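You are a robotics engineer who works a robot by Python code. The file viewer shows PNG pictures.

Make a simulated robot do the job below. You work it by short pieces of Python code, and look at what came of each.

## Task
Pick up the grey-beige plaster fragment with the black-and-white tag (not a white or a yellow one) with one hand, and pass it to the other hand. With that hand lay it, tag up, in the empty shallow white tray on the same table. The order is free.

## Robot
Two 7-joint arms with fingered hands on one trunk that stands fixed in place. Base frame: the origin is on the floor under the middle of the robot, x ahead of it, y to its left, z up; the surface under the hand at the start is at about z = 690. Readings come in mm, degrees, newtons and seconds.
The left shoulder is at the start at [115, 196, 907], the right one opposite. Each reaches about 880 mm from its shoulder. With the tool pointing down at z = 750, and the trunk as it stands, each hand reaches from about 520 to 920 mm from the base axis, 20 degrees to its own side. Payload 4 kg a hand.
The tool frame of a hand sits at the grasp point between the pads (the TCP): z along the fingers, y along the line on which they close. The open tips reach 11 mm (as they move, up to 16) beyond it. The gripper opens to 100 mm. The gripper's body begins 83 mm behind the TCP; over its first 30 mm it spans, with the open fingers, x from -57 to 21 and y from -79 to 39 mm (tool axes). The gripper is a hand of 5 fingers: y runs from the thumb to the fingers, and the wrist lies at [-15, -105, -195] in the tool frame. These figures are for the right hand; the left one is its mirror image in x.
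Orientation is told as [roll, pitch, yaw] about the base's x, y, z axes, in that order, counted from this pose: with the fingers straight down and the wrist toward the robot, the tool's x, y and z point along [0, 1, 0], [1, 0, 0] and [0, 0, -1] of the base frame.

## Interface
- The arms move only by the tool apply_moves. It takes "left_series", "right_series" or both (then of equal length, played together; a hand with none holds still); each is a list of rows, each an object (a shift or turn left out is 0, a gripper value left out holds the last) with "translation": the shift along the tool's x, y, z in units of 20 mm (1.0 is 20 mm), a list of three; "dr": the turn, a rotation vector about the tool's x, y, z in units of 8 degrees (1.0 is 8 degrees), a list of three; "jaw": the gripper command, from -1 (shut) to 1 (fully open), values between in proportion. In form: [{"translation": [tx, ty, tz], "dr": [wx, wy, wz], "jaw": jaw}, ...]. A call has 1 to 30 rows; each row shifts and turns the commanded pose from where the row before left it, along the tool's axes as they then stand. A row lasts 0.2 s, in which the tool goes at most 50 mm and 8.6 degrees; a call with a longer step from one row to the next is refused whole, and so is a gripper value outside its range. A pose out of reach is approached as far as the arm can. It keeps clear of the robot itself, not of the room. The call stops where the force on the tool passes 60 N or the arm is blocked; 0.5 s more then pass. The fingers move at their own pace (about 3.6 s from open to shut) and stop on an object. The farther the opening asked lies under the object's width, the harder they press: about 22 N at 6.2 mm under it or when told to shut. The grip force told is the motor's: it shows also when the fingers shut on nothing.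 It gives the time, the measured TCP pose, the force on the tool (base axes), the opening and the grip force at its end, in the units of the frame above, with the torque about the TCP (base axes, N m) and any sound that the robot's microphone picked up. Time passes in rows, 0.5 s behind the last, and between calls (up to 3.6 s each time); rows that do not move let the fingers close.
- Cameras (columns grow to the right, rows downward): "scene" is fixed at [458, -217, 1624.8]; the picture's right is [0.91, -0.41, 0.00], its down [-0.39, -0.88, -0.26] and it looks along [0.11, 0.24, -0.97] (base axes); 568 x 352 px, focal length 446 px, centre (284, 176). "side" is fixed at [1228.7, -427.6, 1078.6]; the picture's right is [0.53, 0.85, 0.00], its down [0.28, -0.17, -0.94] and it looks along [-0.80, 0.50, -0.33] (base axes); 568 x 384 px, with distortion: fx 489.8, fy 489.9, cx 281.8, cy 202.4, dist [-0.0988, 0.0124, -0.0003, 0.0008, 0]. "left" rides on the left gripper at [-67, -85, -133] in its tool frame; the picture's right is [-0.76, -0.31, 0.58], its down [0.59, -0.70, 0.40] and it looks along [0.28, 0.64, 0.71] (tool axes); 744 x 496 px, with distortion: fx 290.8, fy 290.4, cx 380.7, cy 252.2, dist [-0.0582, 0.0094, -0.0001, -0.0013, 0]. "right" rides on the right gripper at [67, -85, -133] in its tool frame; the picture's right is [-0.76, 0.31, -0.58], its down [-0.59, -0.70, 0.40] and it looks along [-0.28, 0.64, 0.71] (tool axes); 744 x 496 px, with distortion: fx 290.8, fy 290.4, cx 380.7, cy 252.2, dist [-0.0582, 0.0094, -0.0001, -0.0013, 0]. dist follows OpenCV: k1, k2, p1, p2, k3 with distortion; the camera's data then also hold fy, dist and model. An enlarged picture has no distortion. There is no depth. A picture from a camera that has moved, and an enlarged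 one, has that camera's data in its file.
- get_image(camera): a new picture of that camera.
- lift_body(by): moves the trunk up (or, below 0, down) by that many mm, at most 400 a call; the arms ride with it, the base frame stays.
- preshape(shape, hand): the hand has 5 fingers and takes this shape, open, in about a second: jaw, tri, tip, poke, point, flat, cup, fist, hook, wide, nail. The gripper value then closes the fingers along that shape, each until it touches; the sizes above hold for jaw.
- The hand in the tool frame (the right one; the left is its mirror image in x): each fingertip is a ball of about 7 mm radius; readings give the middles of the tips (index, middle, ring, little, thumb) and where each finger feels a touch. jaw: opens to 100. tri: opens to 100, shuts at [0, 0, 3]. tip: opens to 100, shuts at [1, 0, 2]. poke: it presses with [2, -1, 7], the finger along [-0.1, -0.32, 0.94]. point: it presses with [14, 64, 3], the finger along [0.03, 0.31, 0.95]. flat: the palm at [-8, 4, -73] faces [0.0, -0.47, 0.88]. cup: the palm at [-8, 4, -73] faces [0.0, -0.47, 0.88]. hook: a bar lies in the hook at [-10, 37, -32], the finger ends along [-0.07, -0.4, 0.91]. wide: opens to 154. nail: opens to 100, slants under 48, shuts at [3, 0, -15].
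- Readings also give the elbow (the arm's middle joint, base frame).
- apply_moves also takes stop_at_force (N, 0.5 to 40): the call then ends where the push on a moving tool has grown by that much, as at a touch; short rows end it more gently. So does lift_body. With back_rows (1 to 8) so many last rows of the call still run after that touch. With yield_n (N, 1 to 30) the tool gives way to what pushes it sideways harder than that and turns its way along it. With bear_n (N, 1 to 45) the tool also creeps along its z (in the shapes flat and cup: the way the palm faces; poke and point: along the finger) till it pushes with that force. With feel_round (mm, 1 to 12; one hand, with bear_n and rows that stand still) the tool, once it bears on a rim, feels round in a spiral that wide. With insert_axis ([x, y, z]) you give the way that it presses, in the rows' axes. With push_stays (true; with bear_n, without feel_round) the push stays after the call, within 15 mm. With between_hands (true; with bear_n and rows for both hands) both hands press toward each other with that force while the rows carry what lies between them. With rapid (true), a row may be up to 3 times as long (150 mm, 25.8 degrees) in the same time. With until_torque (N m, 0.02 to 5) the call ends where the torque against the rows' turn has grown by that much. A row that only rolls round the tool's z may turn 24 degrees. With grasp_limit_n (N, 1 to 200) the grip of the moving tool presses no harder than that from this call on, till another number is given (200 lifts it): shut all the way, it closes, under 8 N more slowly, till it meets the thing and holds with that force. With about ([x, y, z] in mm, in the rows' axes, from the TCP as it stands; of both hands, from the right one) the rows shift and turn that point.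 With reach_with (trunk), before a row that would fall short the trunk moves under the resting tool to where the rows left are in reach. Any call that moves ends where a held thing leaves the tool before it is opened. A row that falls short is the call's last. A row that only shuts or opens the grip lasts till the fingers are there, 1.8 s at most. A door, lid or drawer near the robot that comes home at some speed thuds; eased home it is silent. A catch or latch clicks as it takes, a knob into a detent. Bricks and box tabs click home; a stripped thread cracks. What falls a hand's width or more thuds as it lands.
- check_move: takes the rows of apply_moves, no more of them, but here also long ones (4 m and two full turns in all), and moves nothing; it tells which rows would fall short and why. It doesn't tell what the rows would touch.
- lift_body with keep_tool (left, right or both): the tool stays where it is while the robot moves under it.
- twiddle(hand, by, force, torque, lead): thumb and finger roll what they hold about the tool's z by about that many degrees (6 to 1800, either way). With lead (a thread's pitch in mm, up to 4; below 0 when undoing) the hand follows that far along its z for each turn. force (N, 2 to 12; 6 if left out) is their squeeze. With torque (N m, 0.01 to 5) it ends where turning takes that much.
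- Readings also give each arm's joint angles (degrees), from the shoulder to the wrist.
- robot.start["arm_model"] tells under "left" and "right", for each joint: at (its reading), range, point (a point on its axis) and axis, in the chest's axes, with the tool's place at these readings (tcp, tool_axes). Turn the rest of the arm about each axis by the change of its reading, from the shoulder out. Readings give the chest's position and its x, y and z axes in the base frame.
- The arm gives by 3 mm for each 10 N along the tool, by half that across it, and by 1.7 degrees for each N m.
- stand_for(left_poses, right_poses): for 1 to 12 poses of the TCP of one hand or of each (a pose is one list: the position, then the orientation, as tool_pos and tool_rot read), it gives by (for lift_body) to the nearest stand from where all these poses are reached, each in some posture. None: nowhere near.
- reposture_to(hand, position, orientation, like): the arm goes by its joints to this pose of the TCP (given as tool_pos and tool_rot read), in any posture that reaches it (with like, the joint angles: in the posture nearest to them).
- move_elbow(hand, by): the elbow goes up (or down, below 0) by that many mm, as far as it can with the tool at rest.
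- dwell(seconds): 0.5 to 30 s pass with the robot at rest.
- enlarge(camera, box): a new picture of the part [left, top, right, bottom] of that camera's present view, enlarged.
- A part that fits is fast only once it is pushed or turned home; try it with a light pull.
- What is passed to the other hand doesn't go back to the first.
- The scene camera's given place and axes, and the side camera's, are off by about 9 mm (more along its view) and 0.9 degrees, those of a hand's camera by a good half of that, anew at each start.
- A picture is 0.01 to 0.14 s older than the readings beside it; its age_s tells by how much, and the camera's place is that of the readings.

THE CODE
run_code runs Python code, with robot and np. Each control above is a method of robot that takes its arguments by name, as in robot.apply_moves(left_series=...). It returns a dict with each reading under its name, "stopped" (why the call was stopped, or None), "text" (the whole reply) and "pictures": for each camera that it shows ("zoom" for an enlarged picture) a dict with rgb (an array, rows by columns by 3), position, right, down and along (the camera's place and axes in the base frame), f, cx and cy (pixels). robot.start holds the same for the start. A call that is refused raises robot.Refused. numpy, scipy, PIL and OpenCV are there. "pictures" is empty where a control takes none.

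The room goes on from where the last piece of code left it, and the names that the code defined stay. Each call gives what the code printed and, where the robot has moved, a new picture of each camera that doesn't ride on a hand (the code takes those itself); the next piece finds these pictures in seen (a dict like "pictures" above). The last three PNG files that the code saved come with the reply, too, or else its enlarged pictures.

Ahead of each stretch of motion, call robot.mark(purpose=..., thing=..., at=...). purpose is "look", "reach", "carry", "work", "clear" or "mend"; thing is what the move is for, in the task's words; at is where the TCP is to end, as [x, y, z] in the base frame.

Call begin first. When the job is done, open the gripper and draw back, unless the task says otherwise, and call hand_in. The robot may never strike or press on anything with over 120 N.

Request:
begin()

```text
The code runs in /workdir/runs/start0.
time: 0.0
left_tool_pos: [601.6, 155.6, 987.9]
left_tool_rot: [-0.1, 0.0, 0.0]
left_contact_force: [-0.5, 0.5, -0.6]
left_wrist_torque: [0.0, 0.01, 0.01]
left_width: 99.7
left_grasp_force: 0.0
left_shape: jaw
left_fingertips: [[-6.1, 54.9, -0.1], [11.5, 57.3, 4.0], [28.0, 57.9, -0.3], [42.6, 53.9, -21.0], [-0.3, -58.8, 3.3]]
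left_joint angles: [114.9, 35.5, -47.7, 100.1, 67.4, -115.2, 50.1]
left_elbow: [404.1, 377.5, 961.6]
right_tool_pos: [532.4, -326.5, 914.3]
right_tool_rot: [0.0, 0.1, -0.1]
right_contact_force: [-0.5, 0.2, -0.3]
right_wrist_torque: [0.02, 0.0, -0.05]
right_width: 99.9
right_grasp_force: 0.0
right_shape: jaw
right_fingertips: [[6.1, 55.2, 0.1], [-11.0, 57.1, 3.3], [-27.7, 56.7, 0.4], [-43.1, 52.7, -20.4], [-0.9, -58.2, 3.0]]
right_joint angles: [85.6, 60.7, -19.7, 116.7, 72.2, -112.5, 35.7]
right_elbow: [291.9, -488.0, 863.7]
trunk travel left (down, up): [-111.0, 636.0]
chest position: [96.6, -0.9, 914.0]
chest axes: [[0.9469, -0.0002, -0.3215], [0.0002, 1.0, 0.0001], [0.3215, -0.0001, 0.9469]]
at 0 s; pictures: scene, side
```

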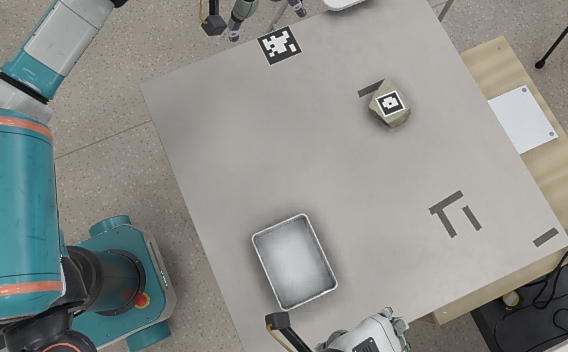

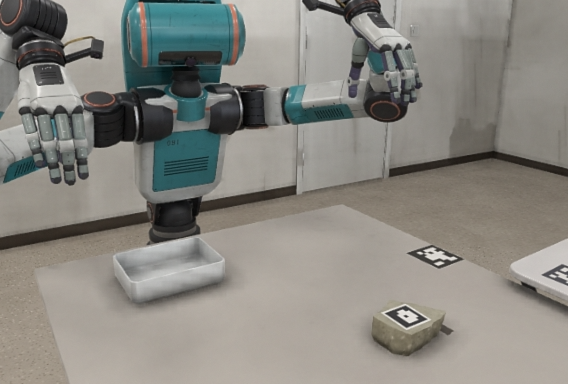

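```python
from PIL import Image
import json
print(robot.start.keys())
print(json.dumps(robot.start['arm_model'],default=str))
def sv(p,n,s=1):
    im=Image.fromarray(p['rgb'])
    if s!=1: im=im.resize((int(im.width*s),int(im.height*s)),Image.LANCZOS)
    im.save(n)
def meta(p): return {k:(v if k!='rgb' else v.shape) for k,v in p.items()}
z1=robot.enlarge(camera='scene',box=[345,60,435,150])['pictures']['zoom']; sv(z1,'z1.png'); print(meta(z1))
z2=robot.enlarge(camera='side',box=[360,280,470,370])['pictures']['zoom']; sv(z2,'z2.png'); print(meta(z2))
L0=robot.get_image(camera='left')['pictures']['left']; R0=robot.get_image(camera='right')['pictures']['right']
print(meta(L0)); print(meta(R0))
Image.fromarray(np.vstack([L0['rgb'],R0['rgb']])).save('lr.png')
print(meta(robot.start['pictures']['scene']));print(meta(robot.start['pictures']['side']))
```

```text
dict_keys(['stopped', 'text', 'time', 'left_tool_pos', 'left_tool_rot', 'left_contact_force', 'left_wrist_torque', 'left_width', 'left_grasp_force', 'left_shape', 'left_fingertips', 'left_joint angles', 'left_elbow', 'right_tool_pos', 'right_tool_rot', 'right_contact_force', 'right_wrist_torque', 'right_width', 'right_grasp_force', 'right_shape', 'right_fingertips', 'right_joint angles', 'right_elbow', 'trunk travel left (down, up)', 'chest position', 'chest axes', 'pictures', 'arm_model'])
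{"left": {"at": [114.9, 35.53, -47.73, 100.07, 67.43, -115.17, 50.12], "range": [[-66.0, 170.0], [-23.0, 147.0], [-147.0, 147.0], [2.0, 144.0], [-164.0, 164.0], [-115.0, 115.0], [-172.0, 172.0]], "point": [[19.4, 125.3, 0.2], [19.4, 196.2, 0.2], [95.4, 256.1, 35.5], [275.9, 377.4, 142.0], [296.2, 321.2, 229.4], [290.9, 171.6, 384.3], [336.4, 171.6, 353.3]], "axis": [[0.0, -1.0, 0.0001], [-0.4216, 0.0001, 0.9068], [-0.738, -0.5811, -0.343], [0.6664, -0.5475, -0.5062], [0.0243, 0.6945, -0.7191], [-0.4323, -0.6413, -0.6339], [-0.8262, 0.0, 0.5634]], "slides": [false, false, false, false, false, false, false], "tcp": [453.1, 156.6, 233.4], "tool_axes": [[-0.0001, 1.0, -0.0002], [0.9472, 0.0002, 0.3207], [0.3207, -0.0001, -0.9472]]}, "right": {"at": [85.65, 60.71, -19.67, 116.74, 72.25, -112.54, 35.7], "range": [[-66.0, 170.0], [-23.0, 147.0], [-147.0, 147.0], [2.0, 144.0], [-164.0, 164.0], [-115.0, 115.0], [-172.0, 172.0]], "point": [[19.4, -125.2, 0.2], [19.4, -196.1, 0.2], [69.7, -285.9, -3.6], [197.9, -490.5, 15.4], [226.8, -457.2, 111.7], [249.5, -341.0, 291.6], [295.0, -341.0, 260.7]], "axis": [[0.0, -1.0, 0.0001], [-0.0754, -0.0001, -0.9972], [0.4878, -0.8722, -0.0368], [-0.7936, -0.4606, 0.3976], [0.1053, 0.5396, 0.8353], [0.3288, -0.8117, 0.4828], [0.8264, -0.0001, -0.563]], "slides": [false, false, false, false, false, false, false], "tcp": [411.7, -326.0, 140.8], "tool_axes": [[-0.0003, 1.0, -0.0006], [0.947, 0.0004, 0.3212], [0.3212, -0.0005, -0.947]]}}
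{'position': array([ 458. , -217. , 1624.8]), 'right': array([ 0.9126, -0.4087,  0.    ]), 'down': array([-0.3948, -0.8814, -0.2594]), 'along': array([ 0.106 ,  0.2368, -0.9658]), 'f': 1744.5, 'cx': -130.6, 'cy': 453.7, 'age_s': 0.05, 'rgb': (352, 568, 3)}
{'position': array([1228.7, -427.6, 1078.6]), 'right': array([0.5326, 0.8464, 0.    ]), 'down': array([ 0.278 , -0.1749, -0.9445]), 'along': array([-0.7994,  0.5031, -0.3284]), 'f': 1992.5, 'cx': -268.7, 'cy': -317.4, 'age_s': 0.047, 'rgb': (383, 568, 3)}
{'position': array([ 517.5,   91.2, 1121. ]), 'right': array([-0.3073, -0.7566, -0.5772]), 'down': array([-0.7023,  0.5895, -0.3989]), 'along': array([ 0.6421,  0.2828, -0.7125]), 'f': 290.8, 'cx': 380.7, 'cy': 252.2, 'fy': 290.4, 'dist': array([-0.0582,  0.0094, -0.0001, -0.0013,  0.    ]), 'model': 'radial', 'age_s': 0.049, 'rgb': (496, 744, 3)}
{'position': array([ 448.3, -258.6, 1047.2]), 'right': array([ 0.307 , -0.757 ,  0.5769]), 'down': array([-0.7023, -0.5893, -0.3994]), 'along': array([ 0.6422, -0.2826, -0.7125]), 'f': 290.8, 'cx': 380.7, 'cy': 252.2, 'fy': 290.4, 'dist': array([-0.0582,  0.0094, -0.0001, -0.0013,  0.    ]), 'model': 'radial', 'age_s': 0.033, 'rgb': (496, 744, 3)}
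{'position': array([ 458. , -217. , 1624.8]), 'right': array([ 0.9126, -0.4087,  0.    ]), 'down': array([-0.3948, -0.8814, -0.2594]), 'along': array([ 0.106 ,  0.2368, -0.9658]), 'f': 446.0, 'cx': 284.0, 'cy': 176.0, 'age_s': 0.05, 'rgb': (352, 568, 3)}
{'position': array([1228.7, -427.6, 1078.6]), 'right': array([0.5326, 0.8464, 0.    ]), 'down': array([ 0.278 , -0.1749, -0.9445]), 'along': array([-0.7994,  0.5031, -0.3284]), 'f': 489.8, 'cx': 281.8, 'cy': 202.4, 'fy': 489.9, 'dist': array([-0.0988,  0.0124, -0.0003,  0.0008,  0.    ]), 'model': 'radial', 'age_s': 0.047, 'rgb': (384, 568, 3)}
at 0 s; pictures: z1.png, z2.png, lr.png
```

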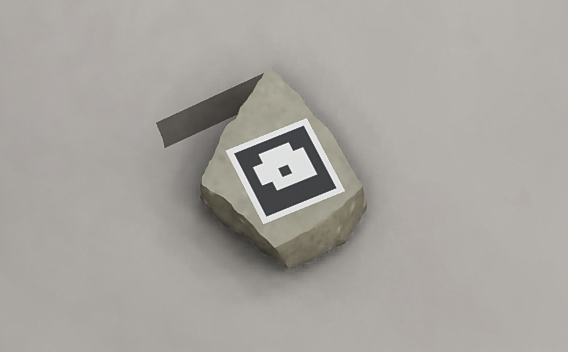

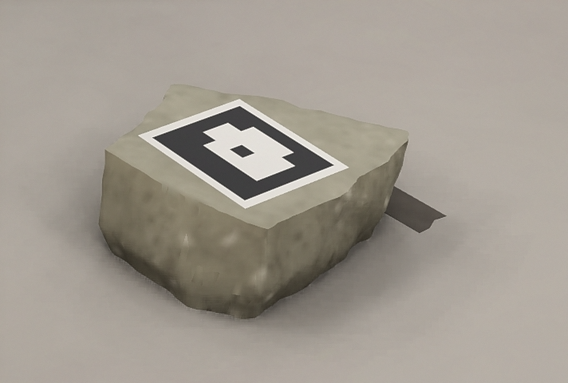

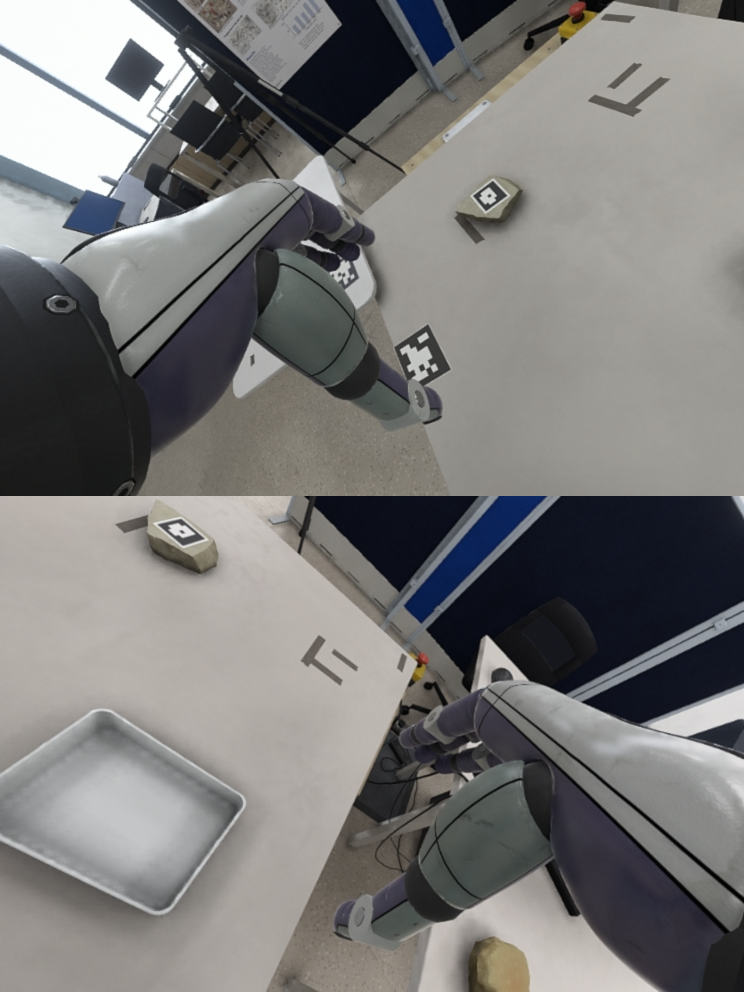

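```python
z3=robot.enlarge(camera='left',box=[430,160,550,240])['pictures']['zoom']; sv(z3,'z3.png'); print(meta(z3))
z4=robot.enlarge(camera='right',box=[115,0,245,86])['pictures']['zoom']; sv(z4,'z4.png'); print(meta(z4))
z5=robot.enlarge(camera='scene',box=[235,200,355,320])['pictures']['zoom']; print(meta(z5))
z6=robot.enlarge(camera='side',box=[100,220,240,315])['pictures']['zoom'];  print(meta(z6))
Image.fromarray(np.vstack([z5['rgb'],z6['rgb']])).save('z56.png')
```

```text
{'position': array([ 517.5,   91.2, 1121. ]), 'right': array([-0.3073, -0.7566, -0.5772]), 'down': array([-0.7023,  0.5895, -0.3989]), 'along': array([ 0.6421,  0.2828, -0.7125]), 'f': 1736.3, 'cx': -295.4, 'cy': 569.6, 'age_s': 0.049, 'rgb': (500, 744, 3)}
{'position': array([ 448.3, -258.6, 1047.2]), 'right': array([ 0.307 , -0.757 ,  0.5769]), 'down': array([-0.7023, -0.5893, -0.3994]), 'along': array([ 0.6422, -0.2826, -0.7125]), 'f': 1442.3, 'cx': 1426.6, 'cy': 1350.1, 'age_s': 0.033, 'rgb': (500, 744, 3)}
{'position': array([ 458. , -217. , 1624.8]), 'right': array([ 0.9126, -0.4087,  0.    ]), 'down': array([-0.3948, -0.8814, -0.2594]), 'along': array([ 0.106 ,  0.2368, -0.9658]), 'f': 1308.4, 'cx': 251.7, 'cy': -70.4, 'age_s': 0.05, 'rgb': (352, 568, 3)}
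{'position': array([1228.7, -427.6, 1078.6]), 'right': array([0.5326, 0.8464, 0.    ]), 'down': array([ 0.278 , -0.1749, -0.9445]), 'along': array([-0.7994,  0.5031, -0.3284]), 'f': 1928.6, 'cx': 731.6, 'cy': -69.6, 'age_s': 0.047, 'rgb': (383, 568, 3)}
at 0 s; pictures: z3.png, z4.png, z56.png
```

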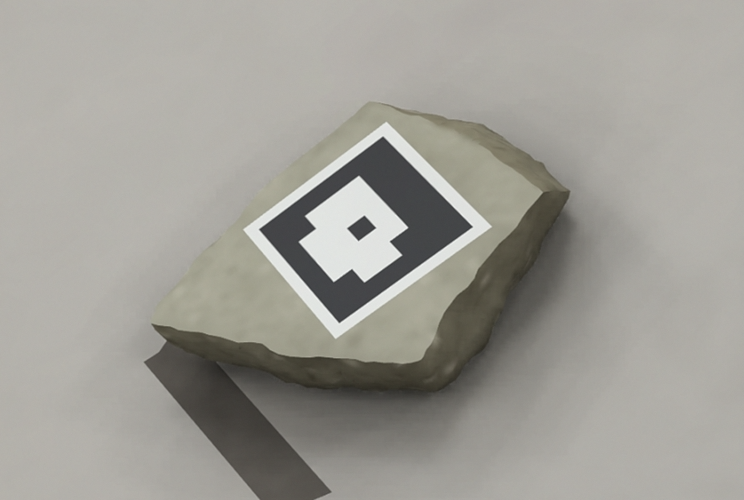

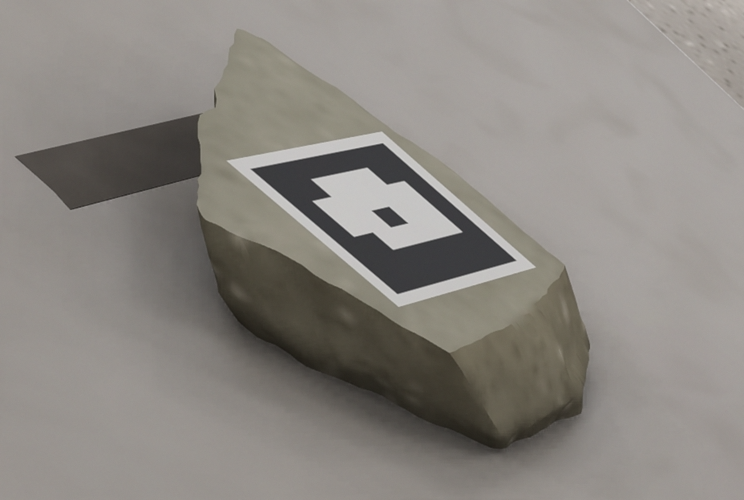

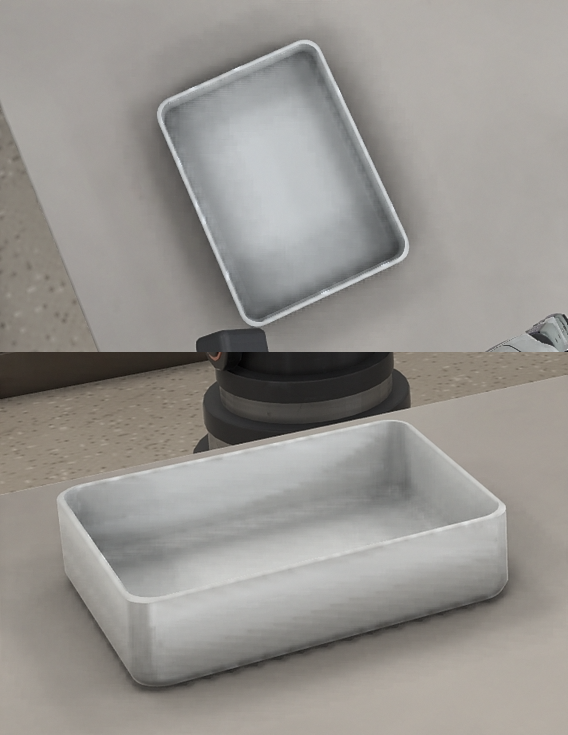

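```python
import cv2
from scipy.spatial.transform import Rotation as Rot
from scipy.optimize import least_squares
def camR(p): 
    M=np.array([p['right'],p['down'],p['along']]).T
    u,s,vt=np.linalg.svd(M); return u@vt
def norm(p,uv):
    if 'dist' in p:
        K=np.array([[p['f'],0,p['cx']],[0,p.get('fy',p['f']),p['cy']],[0,0,1.]])
        q=cv2.undistortPoints(np.array([[uv]],float),K,np.array(p['dist'],float))[0,0]
        return np.array([q[0],q[1],1])
    return np.array([(uv[0]-p['cx'])/p['f'],(uv[1]-p['cy'])/p['f'],1])
def ray(p,uv):
    d=camR(p)@norm(p,uv); return np.array(p['position'],float),d/np.linalg.norm(d)
def tri(obs):
    A=np.zeros((3,3));b=np.zeros(3);rs=[ray(p,uv) for p,uv in obs]
    for o,d in rs:
        M=np.eye(3)-np.outer(d,d);A+=M;b+=M@o
    X=np.linalg.solve(A,b)
    return X,[round(float(np.linalg.norm(np.cross(X-o,d))),1) for o,d in rs]
def onz(p,uv,z):
    o,d=ray(p,uv);return o+d*(z-o[2])/d[2]
np.set_printoptions(precision=1,suppress=True,linewidth=150)
pts={'A':[(z1,(226,151)),(z2,(240,99)),(z3,(336,339)),(z4,(227,161))],
'B':[(z1,(307,119)),(z2,(349,167)),(z3,(243,229)),(z4,(381,132))],
'C':[(z1,(345,190)),(z2,(246,208)),(z3,(387,122)),(z4,(536,267))],
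'D':[(z1,(265,224)),(z2,(138,136)),(z3,(492,226)),(z4,(400,306))],
'P1':[(z1,(270,70)),(z2,(408,132)),(z3,(151,323)),(z4,(238,29))],
'P2':[(z1,(201,181)),(z2,(172,84)),(z3,(422,360)),(z4,(198,210))],
'P3':[(z1,(274,248)),(z2,(105,150)),(z3,(545,191)),(z4,(451,352))],
'P4':[(z1,(362,187)),(z2,(270,229)),(z3,(371,101)),(z4,(565,266))],
't1':[(z1,(156,123)),(z4,(15,156))],
't2':[(z1,(164,148)),(z3,(331,491)),(z4,(71,209))],
't3':[(z2,(446,216)),(z3,(144,362))]}
for k,v in pts.items(): print(k,*tri(v))
a=robot.enlarge(camera='scene',box=[245,15,325,75])['pictures']['zoom']
b=robot.enlarge(camera='side',box=[395,230,475,284])['pictures']['zoom']
c=robot.enlarge(camera='left',box=[365,315,485,395])['pictures']['zoom']
d=robot.enlarge(camera='scene',box=[415,170,568,265])['pictures']['zoom']
e=robot.enlarge(camera='left',box=[540,0,730,127])['pictures']['zoom']
f=robot.enlarge(camera='right',box=[285,115,425,208])['pictures']['zoom']
def stack(ps,n):
    W=max(p['rgb'].shape[1] for p in ps)
    Image.fromarray(np.vstack([np.pad(p['rgb'],((0,500-p['rgb'].shape[0]),(0,W-p['rgb'].shape[1]),(0,0))) for p in ps])).save(n)
stack([a,b],'s1.png');stack([c,d],'s2.png');stack([e,f],'s3.png')
```

```text
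A [809.4  62.4 717.7] [21.1, 14.7, 4.6, 7.7]
B [859.6  61.2 718. ] [21.0, 14.8, 4.2, 8.2]
C [858.9  13.9 718.2] [21.3, 14.4, 4.1, 8.7]
D [809.   14.6 717.9] [20.9, 14.6, 3.9, 7.7]
P1 [854.2  97.3 716.8] [20.9, 15.2, 4.7, 7.9]
P2 [788.1  51.  717.5] [22.1, 15.5, 5.4, 7.1]
P3 [808.3  -0.1 717.1] [21.1, 14.3, 3.9, 8.1]
P4 [869.7  12.6 716.9] [20.7, 13.8, 4.0, 8.8]
t1 [810.5 127.2 668.3] [10.2, 10.2]
t2 [790.7  91.4 691.8] [17.3, 9.5, 10.0]
t3 [864.4  98.7 681.3] [5.3, 5.3]
at 0 s; pictures: s1.png, s2.png, s3.png
```

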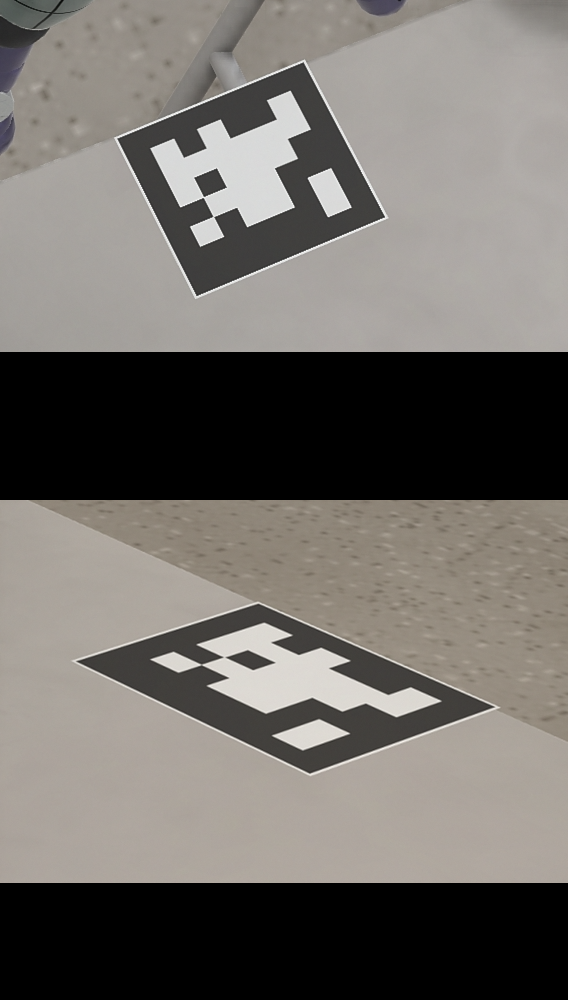

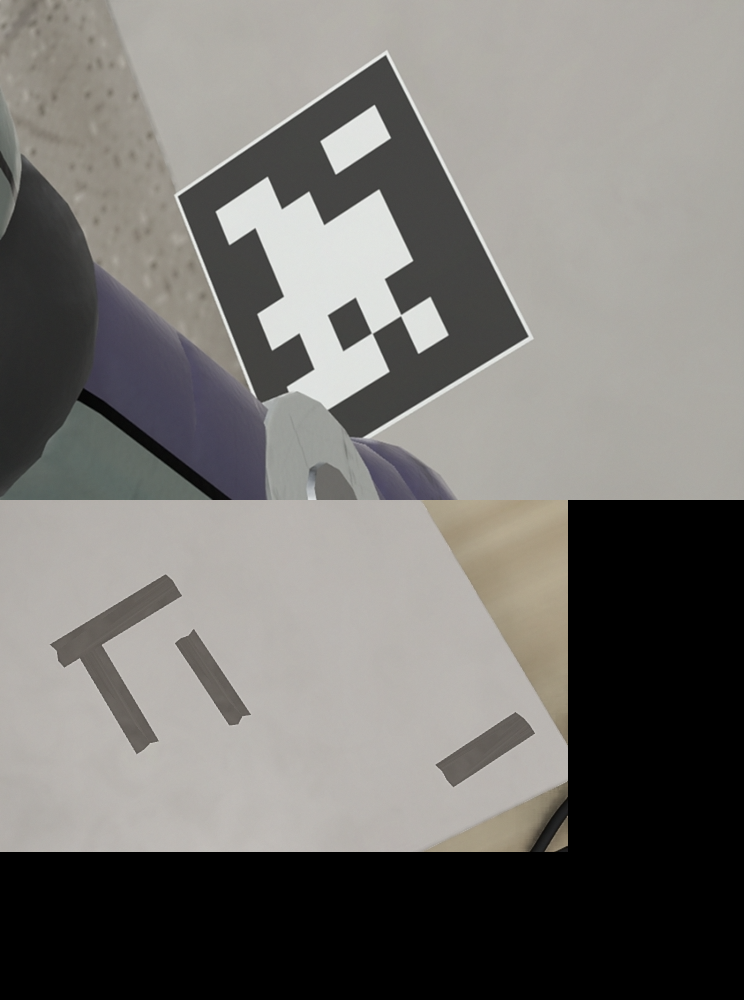

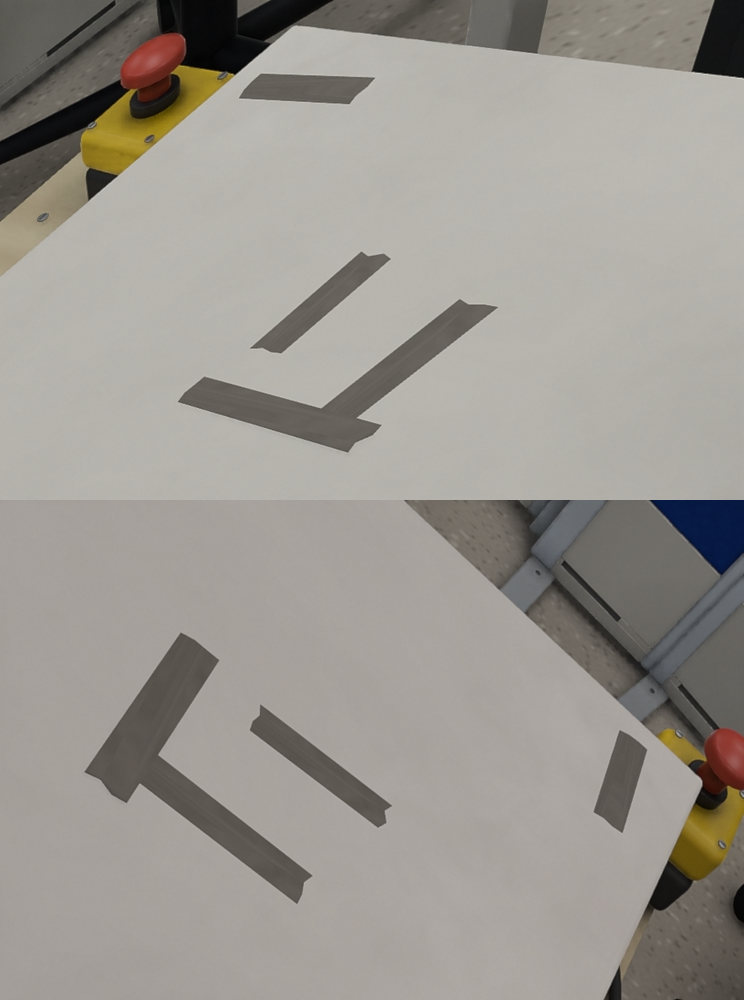

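```python
g=robot.enlarge(camera='side',box=[10,120,120,195])['pictures']['zoom']
h=robot.enlarge(camera='side',box=[330,45,440,120])['pictures']['zoom']
i_=robot.enlarge(camera='scene',box=[215,0,315,62])['pictures']['zoom']
j_=robot.enlarge(camera='right',box=[0,200,330,425])['pictures']['zoom']
k_=robot.enlarge(camera='scene',box=[110,55,200,111])['pictures']['zoom']
l_=robot.enlarge(camera='side',box=[300,175,390,236])['pictures']['zoom']
stack([g,h],'s1.png');stack([i_,j_],'s2.png');stack([k_,l_],'s3.png')
```

```text
at 0 s; pictures: s1.png, s2.png, s3.png
```

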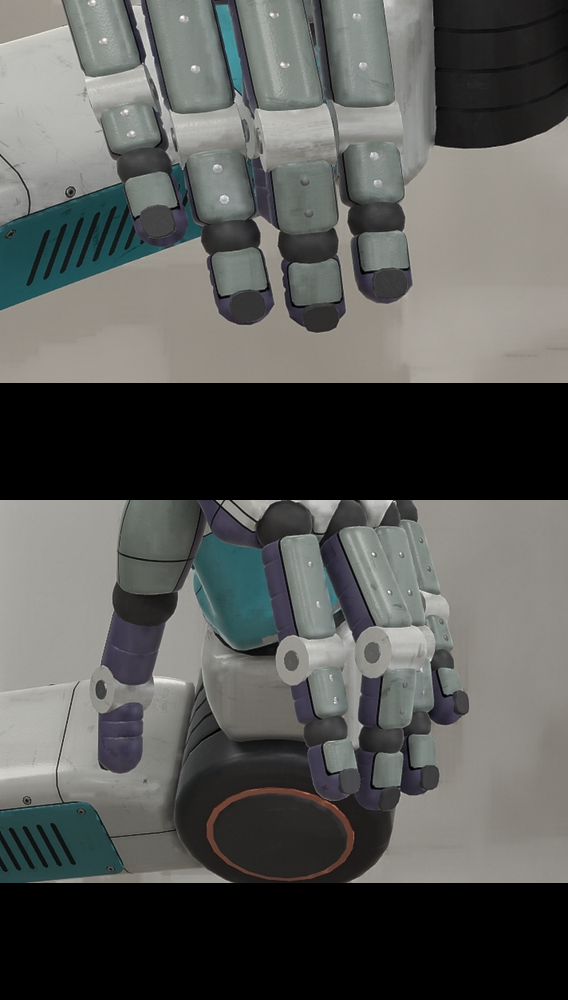

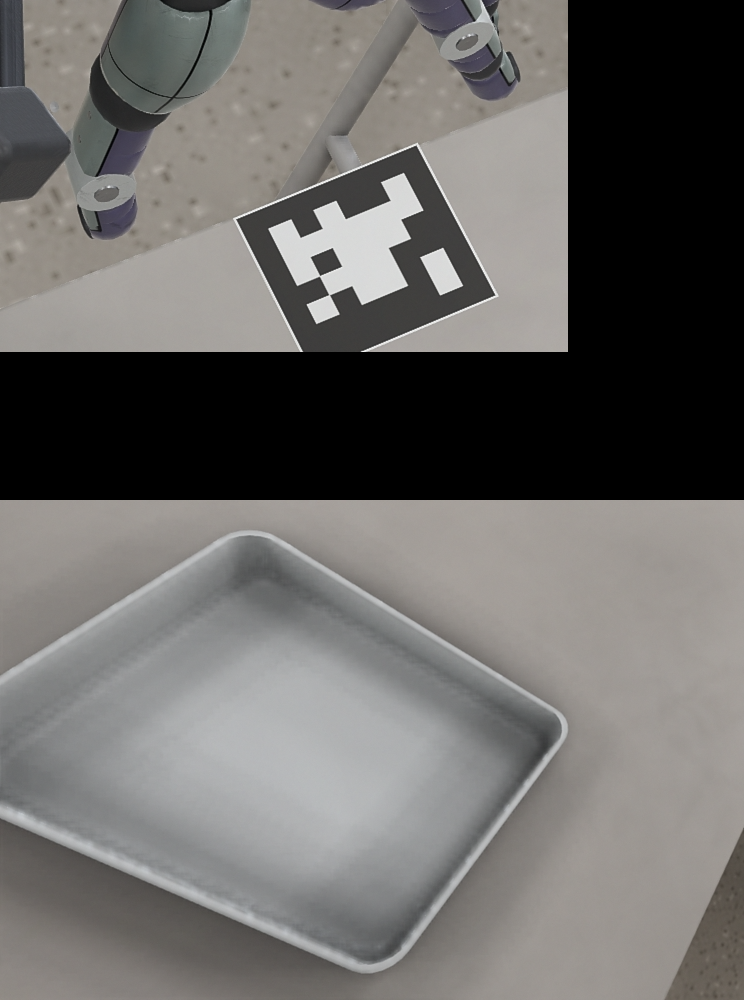

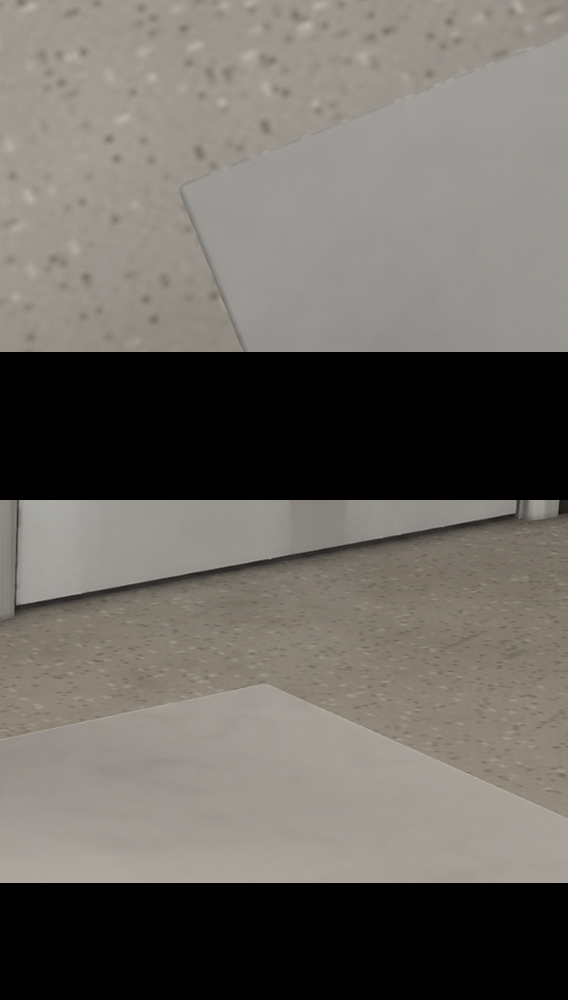

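```python
R00=np.array([[0,1,0],[1,0,0],[0,0,-1.]]).T
def toolR(rpy): return Rot.from_euler('xyz',rpy,degrees=True).as_matrix()@R00
def rpyof(R): return Rot.from_matrix(R@R00.T).as_euler('xyz',degrees=True)
S=robot.start
def tipsW(s,h): return np.array(s[h+'_tool_pos'])+np.array(s[h+'_fingertips'])@toolR(s[h+'_tool_rot']).T
for p in (z1,z5,a,d,i_,k_): p['cam']='scene'
for p in (z2,z6,b,g,h,l_): p['cam']='side'
for p in (z3,c,e,L0): p['cam']='left'
for p in (z4,f,j_,R0): p['cam']='right'
tab={'t1':pts['t1'],'t2':pts['t2'],'t3':pts['t3'],
'm1':[(a,(115,138)),(b,(258,102))],
'm2':[(a,(306,60)),(b,(500,207)),(c,(174,194))],
'm3':[(a,(388,218)),(b,(310,275)),(c,(387,50))],
'm4':[(a,(196,298)),(b,(71,161)),(c,(534,338))],
'T1':[(d,(50,145)),(e,(349,452)),(f,(85,272))],
'T2':[(d,(64,168)),(e,(381,425)),(f,(127,303))],
'T3':[(d,(166,74)),(e,(178,402)),(f,(181,133))],
'T4':[(d,(182,96)),(e,(204,377)),(f,(219,160))],
'T5':[(d,(137,254)),(e,(498,307)),(f,(298,404))],
'T6':[(d,(159,241)),(e,(460,299)),(f,(312,376))],
'T7':[(d,(194,129)),(e,(250,348)),(f,(261,205))],
'T8':[(d,(251,214)),(e,(361,252)),(f,(392,305))],
'U1':[(d,(435,265)),(e,(350,104)),(f,(594,312))],
'U2':[(d,(453,287)),(e,(375,78)),(f,(623,333))],
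'U3':[(d,(516,212)),(e,(239,98)),(f,(620,231))],
'U4':[(d,(535,233)),(e,(259,74)),(f,(647,249))],
'K':[(k_,(180,185)),(l_,(266,183))]}
top={k:pts[k] for k in ['A','B','C','D','P1','P2','P3','P4']}
tl=tipsW(S,'left');tr=tipsW(S,'right')
known=[(g,(381,276),tr[0]),(g,(314,303),tr[1]),(g,(243,296),tr[2]),(g,(158,218),tr[3]),
(h,(331,275),tl[0]),(h,(378,287),tl[1]),(h,(121,251),tl[4]),(h,(449,204),tl[3]),
(i_,(108,215),tl[4]),(i_,(492,77),tl[0])]
cams=['scene','side','left','right']
corr={c_:np.zeros(6) for c_ in cams}
def cpose(p,cr=None):
    cr=corr[p['cam']] if cr is None else cr
    R=camR(p); return np.array(p['position'],float)+R@cr[:3], R@Rot.from_rotvec(np.radians(cr[3:])).as_matrix()
def proj(p,X,cr=None):
    o,R=cpose(p,cr);q=(np.array(X,float)-o)@R
    xy=q[...,:2]/q[...,2:]
    if 'dist' in p:
        k1,k2,p1,p2,k3=p['dist'];x,y=xy[...,0],xy[...,1];r2=x*x+y*y;s=1+k1*r2+k2*r2*r2
        xy=np.stack([x*s+2*p1*x*y+p2*(r2+2*x*x),y*s+p1*(r2+2*y*y)+2*p2*x*y],-1)
    return xy*np.array([p['f'],p.get('fy',p['f'])])+np.array([p['cx'],p['cy']])
kt=list(tab);kp=list(top)
x0=np.concatenate([np.zeros(24),[690],np.concatenate([tri(tab[k])[0][:2] for k in kt]),np.concatenate([tri(top[k])[0] for k in kp])])
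def res(x):
    cr={c_:x[6*n:6*n+6] for n,c_ in enumerate(cams)};r=[]
    for c_ in cams:
        s=1 if c_ in('scene','side') else .55
        r+=list(cr[c_]/(s*np.array([6,6,10,.6,.6,.6])))
    zt=x[24];r.append((zt-690)/5);n=25
    for k in kt:
        X=[x[n],x[n+1],zt];n+=2
        for p,uv in tab[k]: r+=list((proj(p,X,cr[p['cam']])-uv)/(3 if k=='K' else 1.2))
    for k in kp:
        X=x[n:n+3];n+=3
        for p,uv in top[k]: r+=list((proj(p,X,cr[p['cam']])-uv)/(3 if k[0]=='P' else 1.2))
    for p,uv,X in known: r+=list((proj(p,X,cr[p['cam']])-uv)/6)
    return np.array(r)
sol=least_squares(res,x0);x=sol.x
np.set_printoptions(precision=2)
for n,c_ in enumerate(cams): corr[c_]=x[6*n:6*n+6];print(c_,corr[c_])
cov=np.linalg.inv(sol.jac.T@sol.jac);sd=np.sqrt(np.diag(cov))
print('zt',x[24],sd[24],'rms',np.sqrt(np.mean(sol.fun**2)),sol.fun[-20:]*6)
n=25+2*len(kt);F={}
for k in kp: F[k]=x[n:n+3];print(k,F[k],sd[n:n+3]);n+=3
for n,k in enumerate(kt): print(k,x[25+2*n:27+2*n])
def ray(p,uv):
    o,R=cpose(p);d=R@norm(p,uv); return o,d/np.linalg.norm(d)
```

```text
scene [-1.88  7.16  9.2  -1.17  0.53 -0.19]
side [ 1.78 -3.6   6.25  0.37  0.13 -0.47]
left [ 0.18  0.43 -5.69  0.12  0.2   0.21]
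right [-3.95 -0.32  3.52 -0.1  -0.47 -0.38]
zt 690.4437050395406 1.303235539619515 rms 0.3953567442022212 [ 0.96  0.04  0.59 -4.23 -0.97  0.56  2.05  2.6   3.3   1.76  0.02  0.38 -2.96  0.7  -3.67 -0.31 -0.22 -0.63 -1.76  1.15]
A [802.75  55.03 720.19] [1.25 1.36 1.24]
B [852.51  54.07 720.41] [1.28 1.45 1.28]
C [851.87   7.23 720.46] [1.31 1.41 1.26]
D [802.24   7.97 720.39] [1.28 1.32 1.23]
P1 [846.86  89.83 719.33] [1.38 1.56 1.44]
P2 [781.3   43.55 720.57] [1.36 1.39 1.38]
P3 [801.74  -6.76 719.68] [1.41 1.38 1.38]
P4 [862.63   6.05 719.23] [1.44 1.51 1.42]
t1 [785.44  95.88]
t2 [783.3   79.85]
t3 [859.72  98.65]
m1 [630.39 308.48]
m2 [713.09 309.79]
m3 [714.2 233.4]
m4 [631.68 232.  ]
T1 [ 803.36 -204.26]
T2 [ 804.64 -219.04]
T3 [ 883.88 -195.23]
T4 [ 886.13 -209.96]
T5 [ 818.32 -278.5 ]
T6 [ 832.99 -277.11]
T7 [ 882.81 -229.59]
T8 [ 887.94 -285.08]
U1 [ 968.02 -351.71]
U2 [ 970.84 -366.41]
U3 [1025.39 -344.97]
U4 [1029.26 -359.24]
K [344.02 309.36]
at 0 s; pictures: none, as the robot has not moved
```

```python
np.set_printoptions(precision=1)
def ortho(p,z,xr,yr,s=4):
    xs=np.arange(xr[1],xr[0],-1/s);ys=np.arange(yr[1],yr[0],-1/s)
    X,Y=np.meshgrid(xs,ys,indexing='ij');P=np.stack([X,Y,np.full_like(X,z)],-1)
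    uv=proj(p,P).astype(np.float32)
    im=cv2.remap(p['rgb'],uv[...,0],uv[...,1],cv2.INTER_LINEAR).copy()
    for xv in range(int(np.ceil(xr[0]/20)*20),int(xr[1]),20):
        r=int((xr[1]-xv)*s);cv2.line(im,(0,r),(im.shape[1],r),(255,0,0),1);cv2.putText(im,str(xv),(0,r-2),0,.35,(0,0,255),1)
    for yv in range(int(np.ceil(yr[0]/20)*20),int(yr[1]),20):
        cc=int((yr[1]-yv)*s);cv2.line(im,(cc,0),(cc,im.shape[0]),(255,0,0),1);cv2.putText(im,str(yv),(cc+2,10),0,.35,(0,0,255),1)
    return im
ims=[ortho(p,720,(760,900),(-40,110),3.5) for p in (z1,z2,z3,z4)]
Image.fromarray(np.vstack([np.hstack(ims[:2]),np.hstack(ims[2:])])).save('o1.png')
# tray corners
for k,v in {'c1':[(z5,(314,42)),(z6,(503,156)),(j_,(248,32))],'c2':[(z5,(407,256)),(z6,(140,249)),(j_,(565,228))],'c3':[(z5,(250,325)),(z6,(60,142)),(j_,(378,469))],'c4':[(z5,(159,108)),(z6,(403,69))]}.items(): print(k,*tri(v))
ims=[ortho(p,731,(420,640),(-310,-50),2) for p in (z5,z6,j_)]
Image.fromarray(np.hstack(ims)).save('o2.png')
# visual hull
sil={0:(z1,[(270,70),(276,72),(287,85),(300,94),(310,109),(327,125),(342,155),(362,183),(367,205),(362,217),(351,238),(330,251),(305,264),(288,268),(268,254),(245,239),(221,224),(201,200),(201,178),(213,155),(222,135),(235,117),(246,100),(257,82)]),
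1:(z2,[(172,84),(205,87),(240,92),(275,97),(305,108),(333,111),(370,120),(405,130),(409,138),(399,168),(390,205),(371,237),(345,252),(320,270),(280,296),(260,316),(245,319),(215,312),(190,307),(165,288),(140,271),(110,250),(98,223),(101,190),(105,150),(130,126),(160,102)]),
2:(z3,[(151,323),(175,285),(200,255),(220,236),(255,195),(280,169),(315,147),(345,124),(368,101),(385,103),(410,111),(450,119),(482,123),(515,146),(550,168),(570,191),(566,208),(540,255),(515,300),(490,343),(463,371),(441,390),(400,392),(370,390),(335,392),(290,383),(255,370),(215,362),(195,356),(168,343)]),
3:(z4,[(238,29),(265,40),(300,66),(345,93),(390,129),(430,155),(470,185),(510,226),(540,246),(565,266),(578,305),(590,345),(585,380),(581,412),(555,420),(530,436),(503,448),(475,439),(440,425),(410,408),(380,397),(345,378),(305,366),(275,344),(243,326),(219,294),(211,262),(198,215),(198,160),(199,118),(214,105),(216,80),(225,55)])}
gx,gy,gz=np.meshgrid(np.arange(770,880,1.),np.arange(-30,100,1.),np.arange(691,721,1.),indexing='ij')
G=np.stack([gx,gy,gz],-1);occ=np.ones(gx.shape,bool)
for p,poly in sil.values():
    m=np.zeros(p['rgb'].shape[:2],np.uint8);cv2.fillPoly(m,[np.array(poly)],1)
    uv=np.round(proj(p,G)).astype(int);u=np.clip(uv[...,0],0,m.shape[1]-1);v=np.clip(uv[...,1],0,m.shape[0]-1)
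    occ&=m[v,u]>0
print('vol',occ.sum(),'com',G[occ].mean(0))
im=np.full((660,780,3),255,np.uint8)
for zz,col in [(2,(0,0,255)),(8,(0,170,170)),(15,(0,170,0)),(22,(230,150,0)),(28,(255,0,0))]:
    m=cv2.resize(occ[::-1,::-1,zz].astype(np.uint8),None,fx=6,fy=6,interpolation=cv2.INTER_NEAREST)
    cs,_=cv2.findContours(m,cv2.RETR_EXTERNAL,cv2.CHAIN_APPROX_NONE);cv2.drawContours(im,cs,-1,col,1)
for xv in range(780,880,20): cv2.line(im,(0,(880-xv)*6-3),(780,(880-xv)*6-3),(200,200,200));cv2.putText(im,str(xv),(0,(880-xv)*6-5),0,.4,(0,0,0))
for yv in range(-20,100,20): cv2.line(im,((100-yv)*6-3,0),((100-yv)*6-3,660),(200,200,200));cv2.putText(im,str(yv),((100-yv)*6,12),0,.4,(0,0,0))
Image.fromarray(im).save('o3.png')
```

```text
c1 [ 556.4 -113.2  730.7] [1.7, 1.3, 1.8]
c2 [ 554.7 -265.4  729.2] [2.1, 2.8, 0.8]
c3 [ 442.9 -264.6  729.1] [0.5, 0.2, 0.3]
c4 [ 444.3 -110.7  729.3] [1.5, 1.5]
vol 180461 com [828.9  32.2 705.6]
at 0 s; pictures: o1.png, o2.png, o3.png
```

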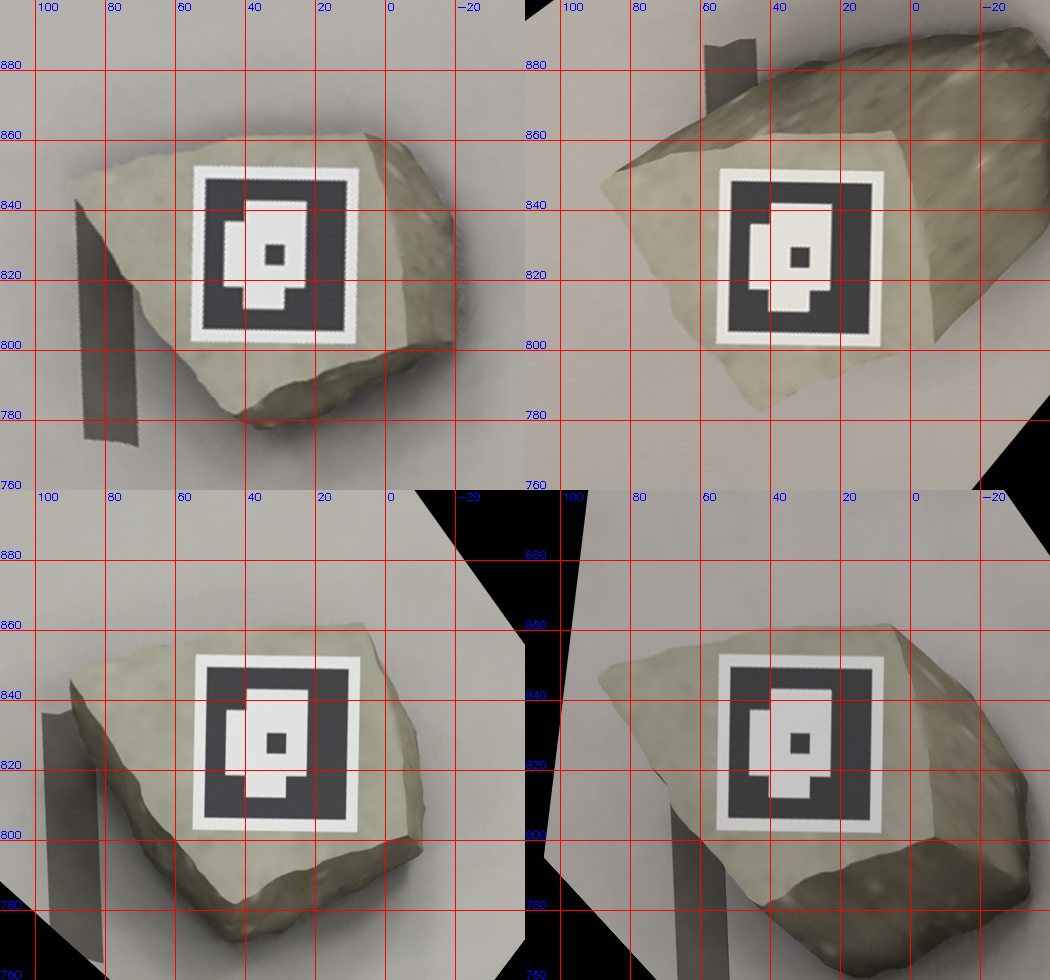

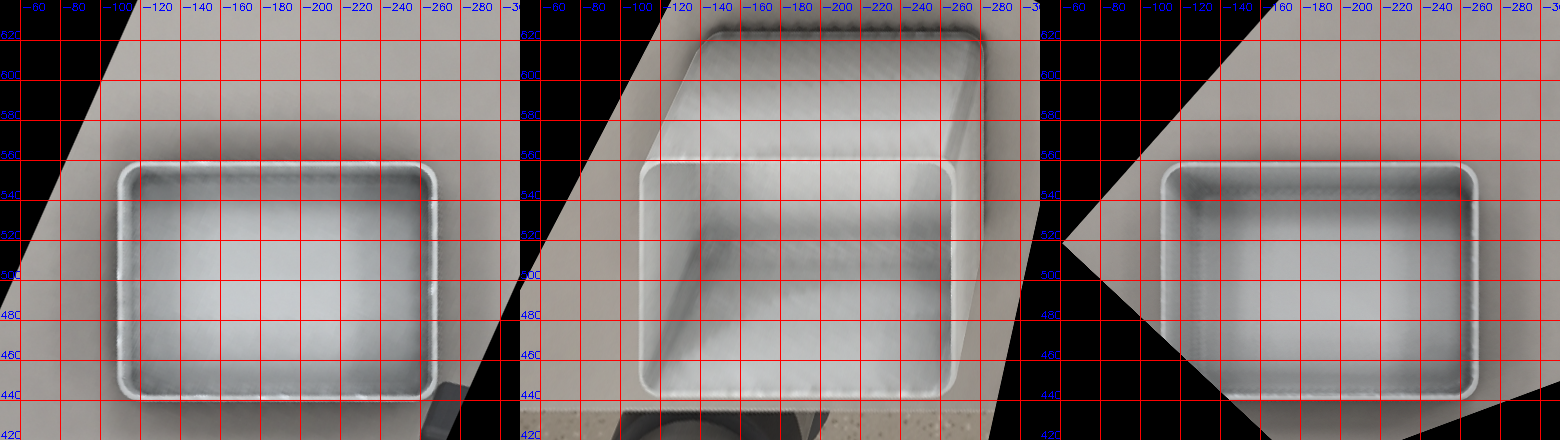

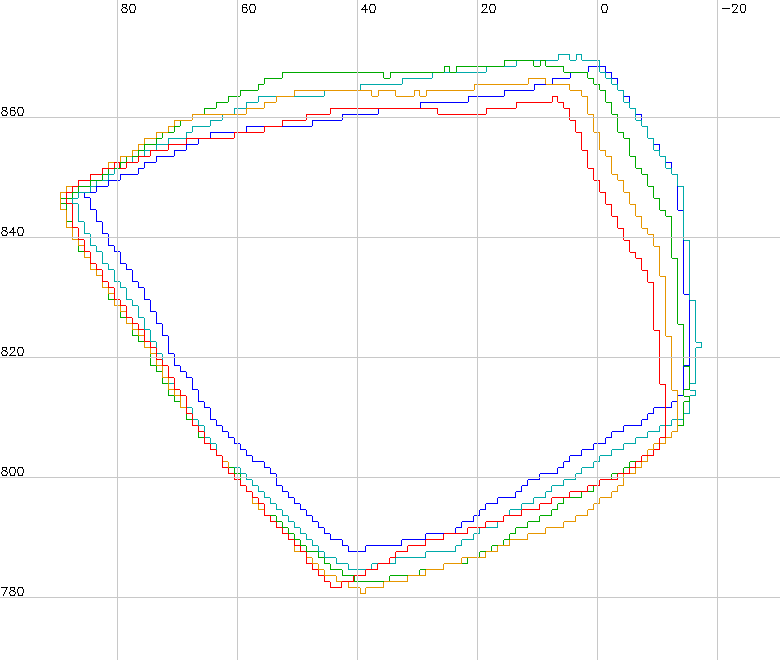

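```python
def Z(cam,box):
    p=robot.enlarge(camera=cam,box=box)['pictures']['zoom'];p['cam']=cam;return p
h1=Z('side',[0,0,190,190]);h2=Z('side',[285,0,445,110]);h3=Z('scene',[255,295,420,352]);h4=Z('scene',[185,0,320,60])
sv(h1,'s1.png',2);sv(h2,'s2.png',2)
Image.fromarray(np.vstack([h3['rgb'],h4['rgb']])).resize((1136,1408),Image.LANCZOS).save('s3.png')
for p in(h1,h2,h3,h4):print(p['rgb'].shape,p['f'],p['cx'],p['cy'])
```

```text
(383, 568, 3) 933.5 604.7 406.6
(383, 568, 3) 1626.1 0.3 690.6
(352, 568, 3) 1535.4 99.8 -253.9
(352, 568, 3) 1876.6 416.5 740.5
at 0 s; pictures: s1.png, s2.png, s3.png
```

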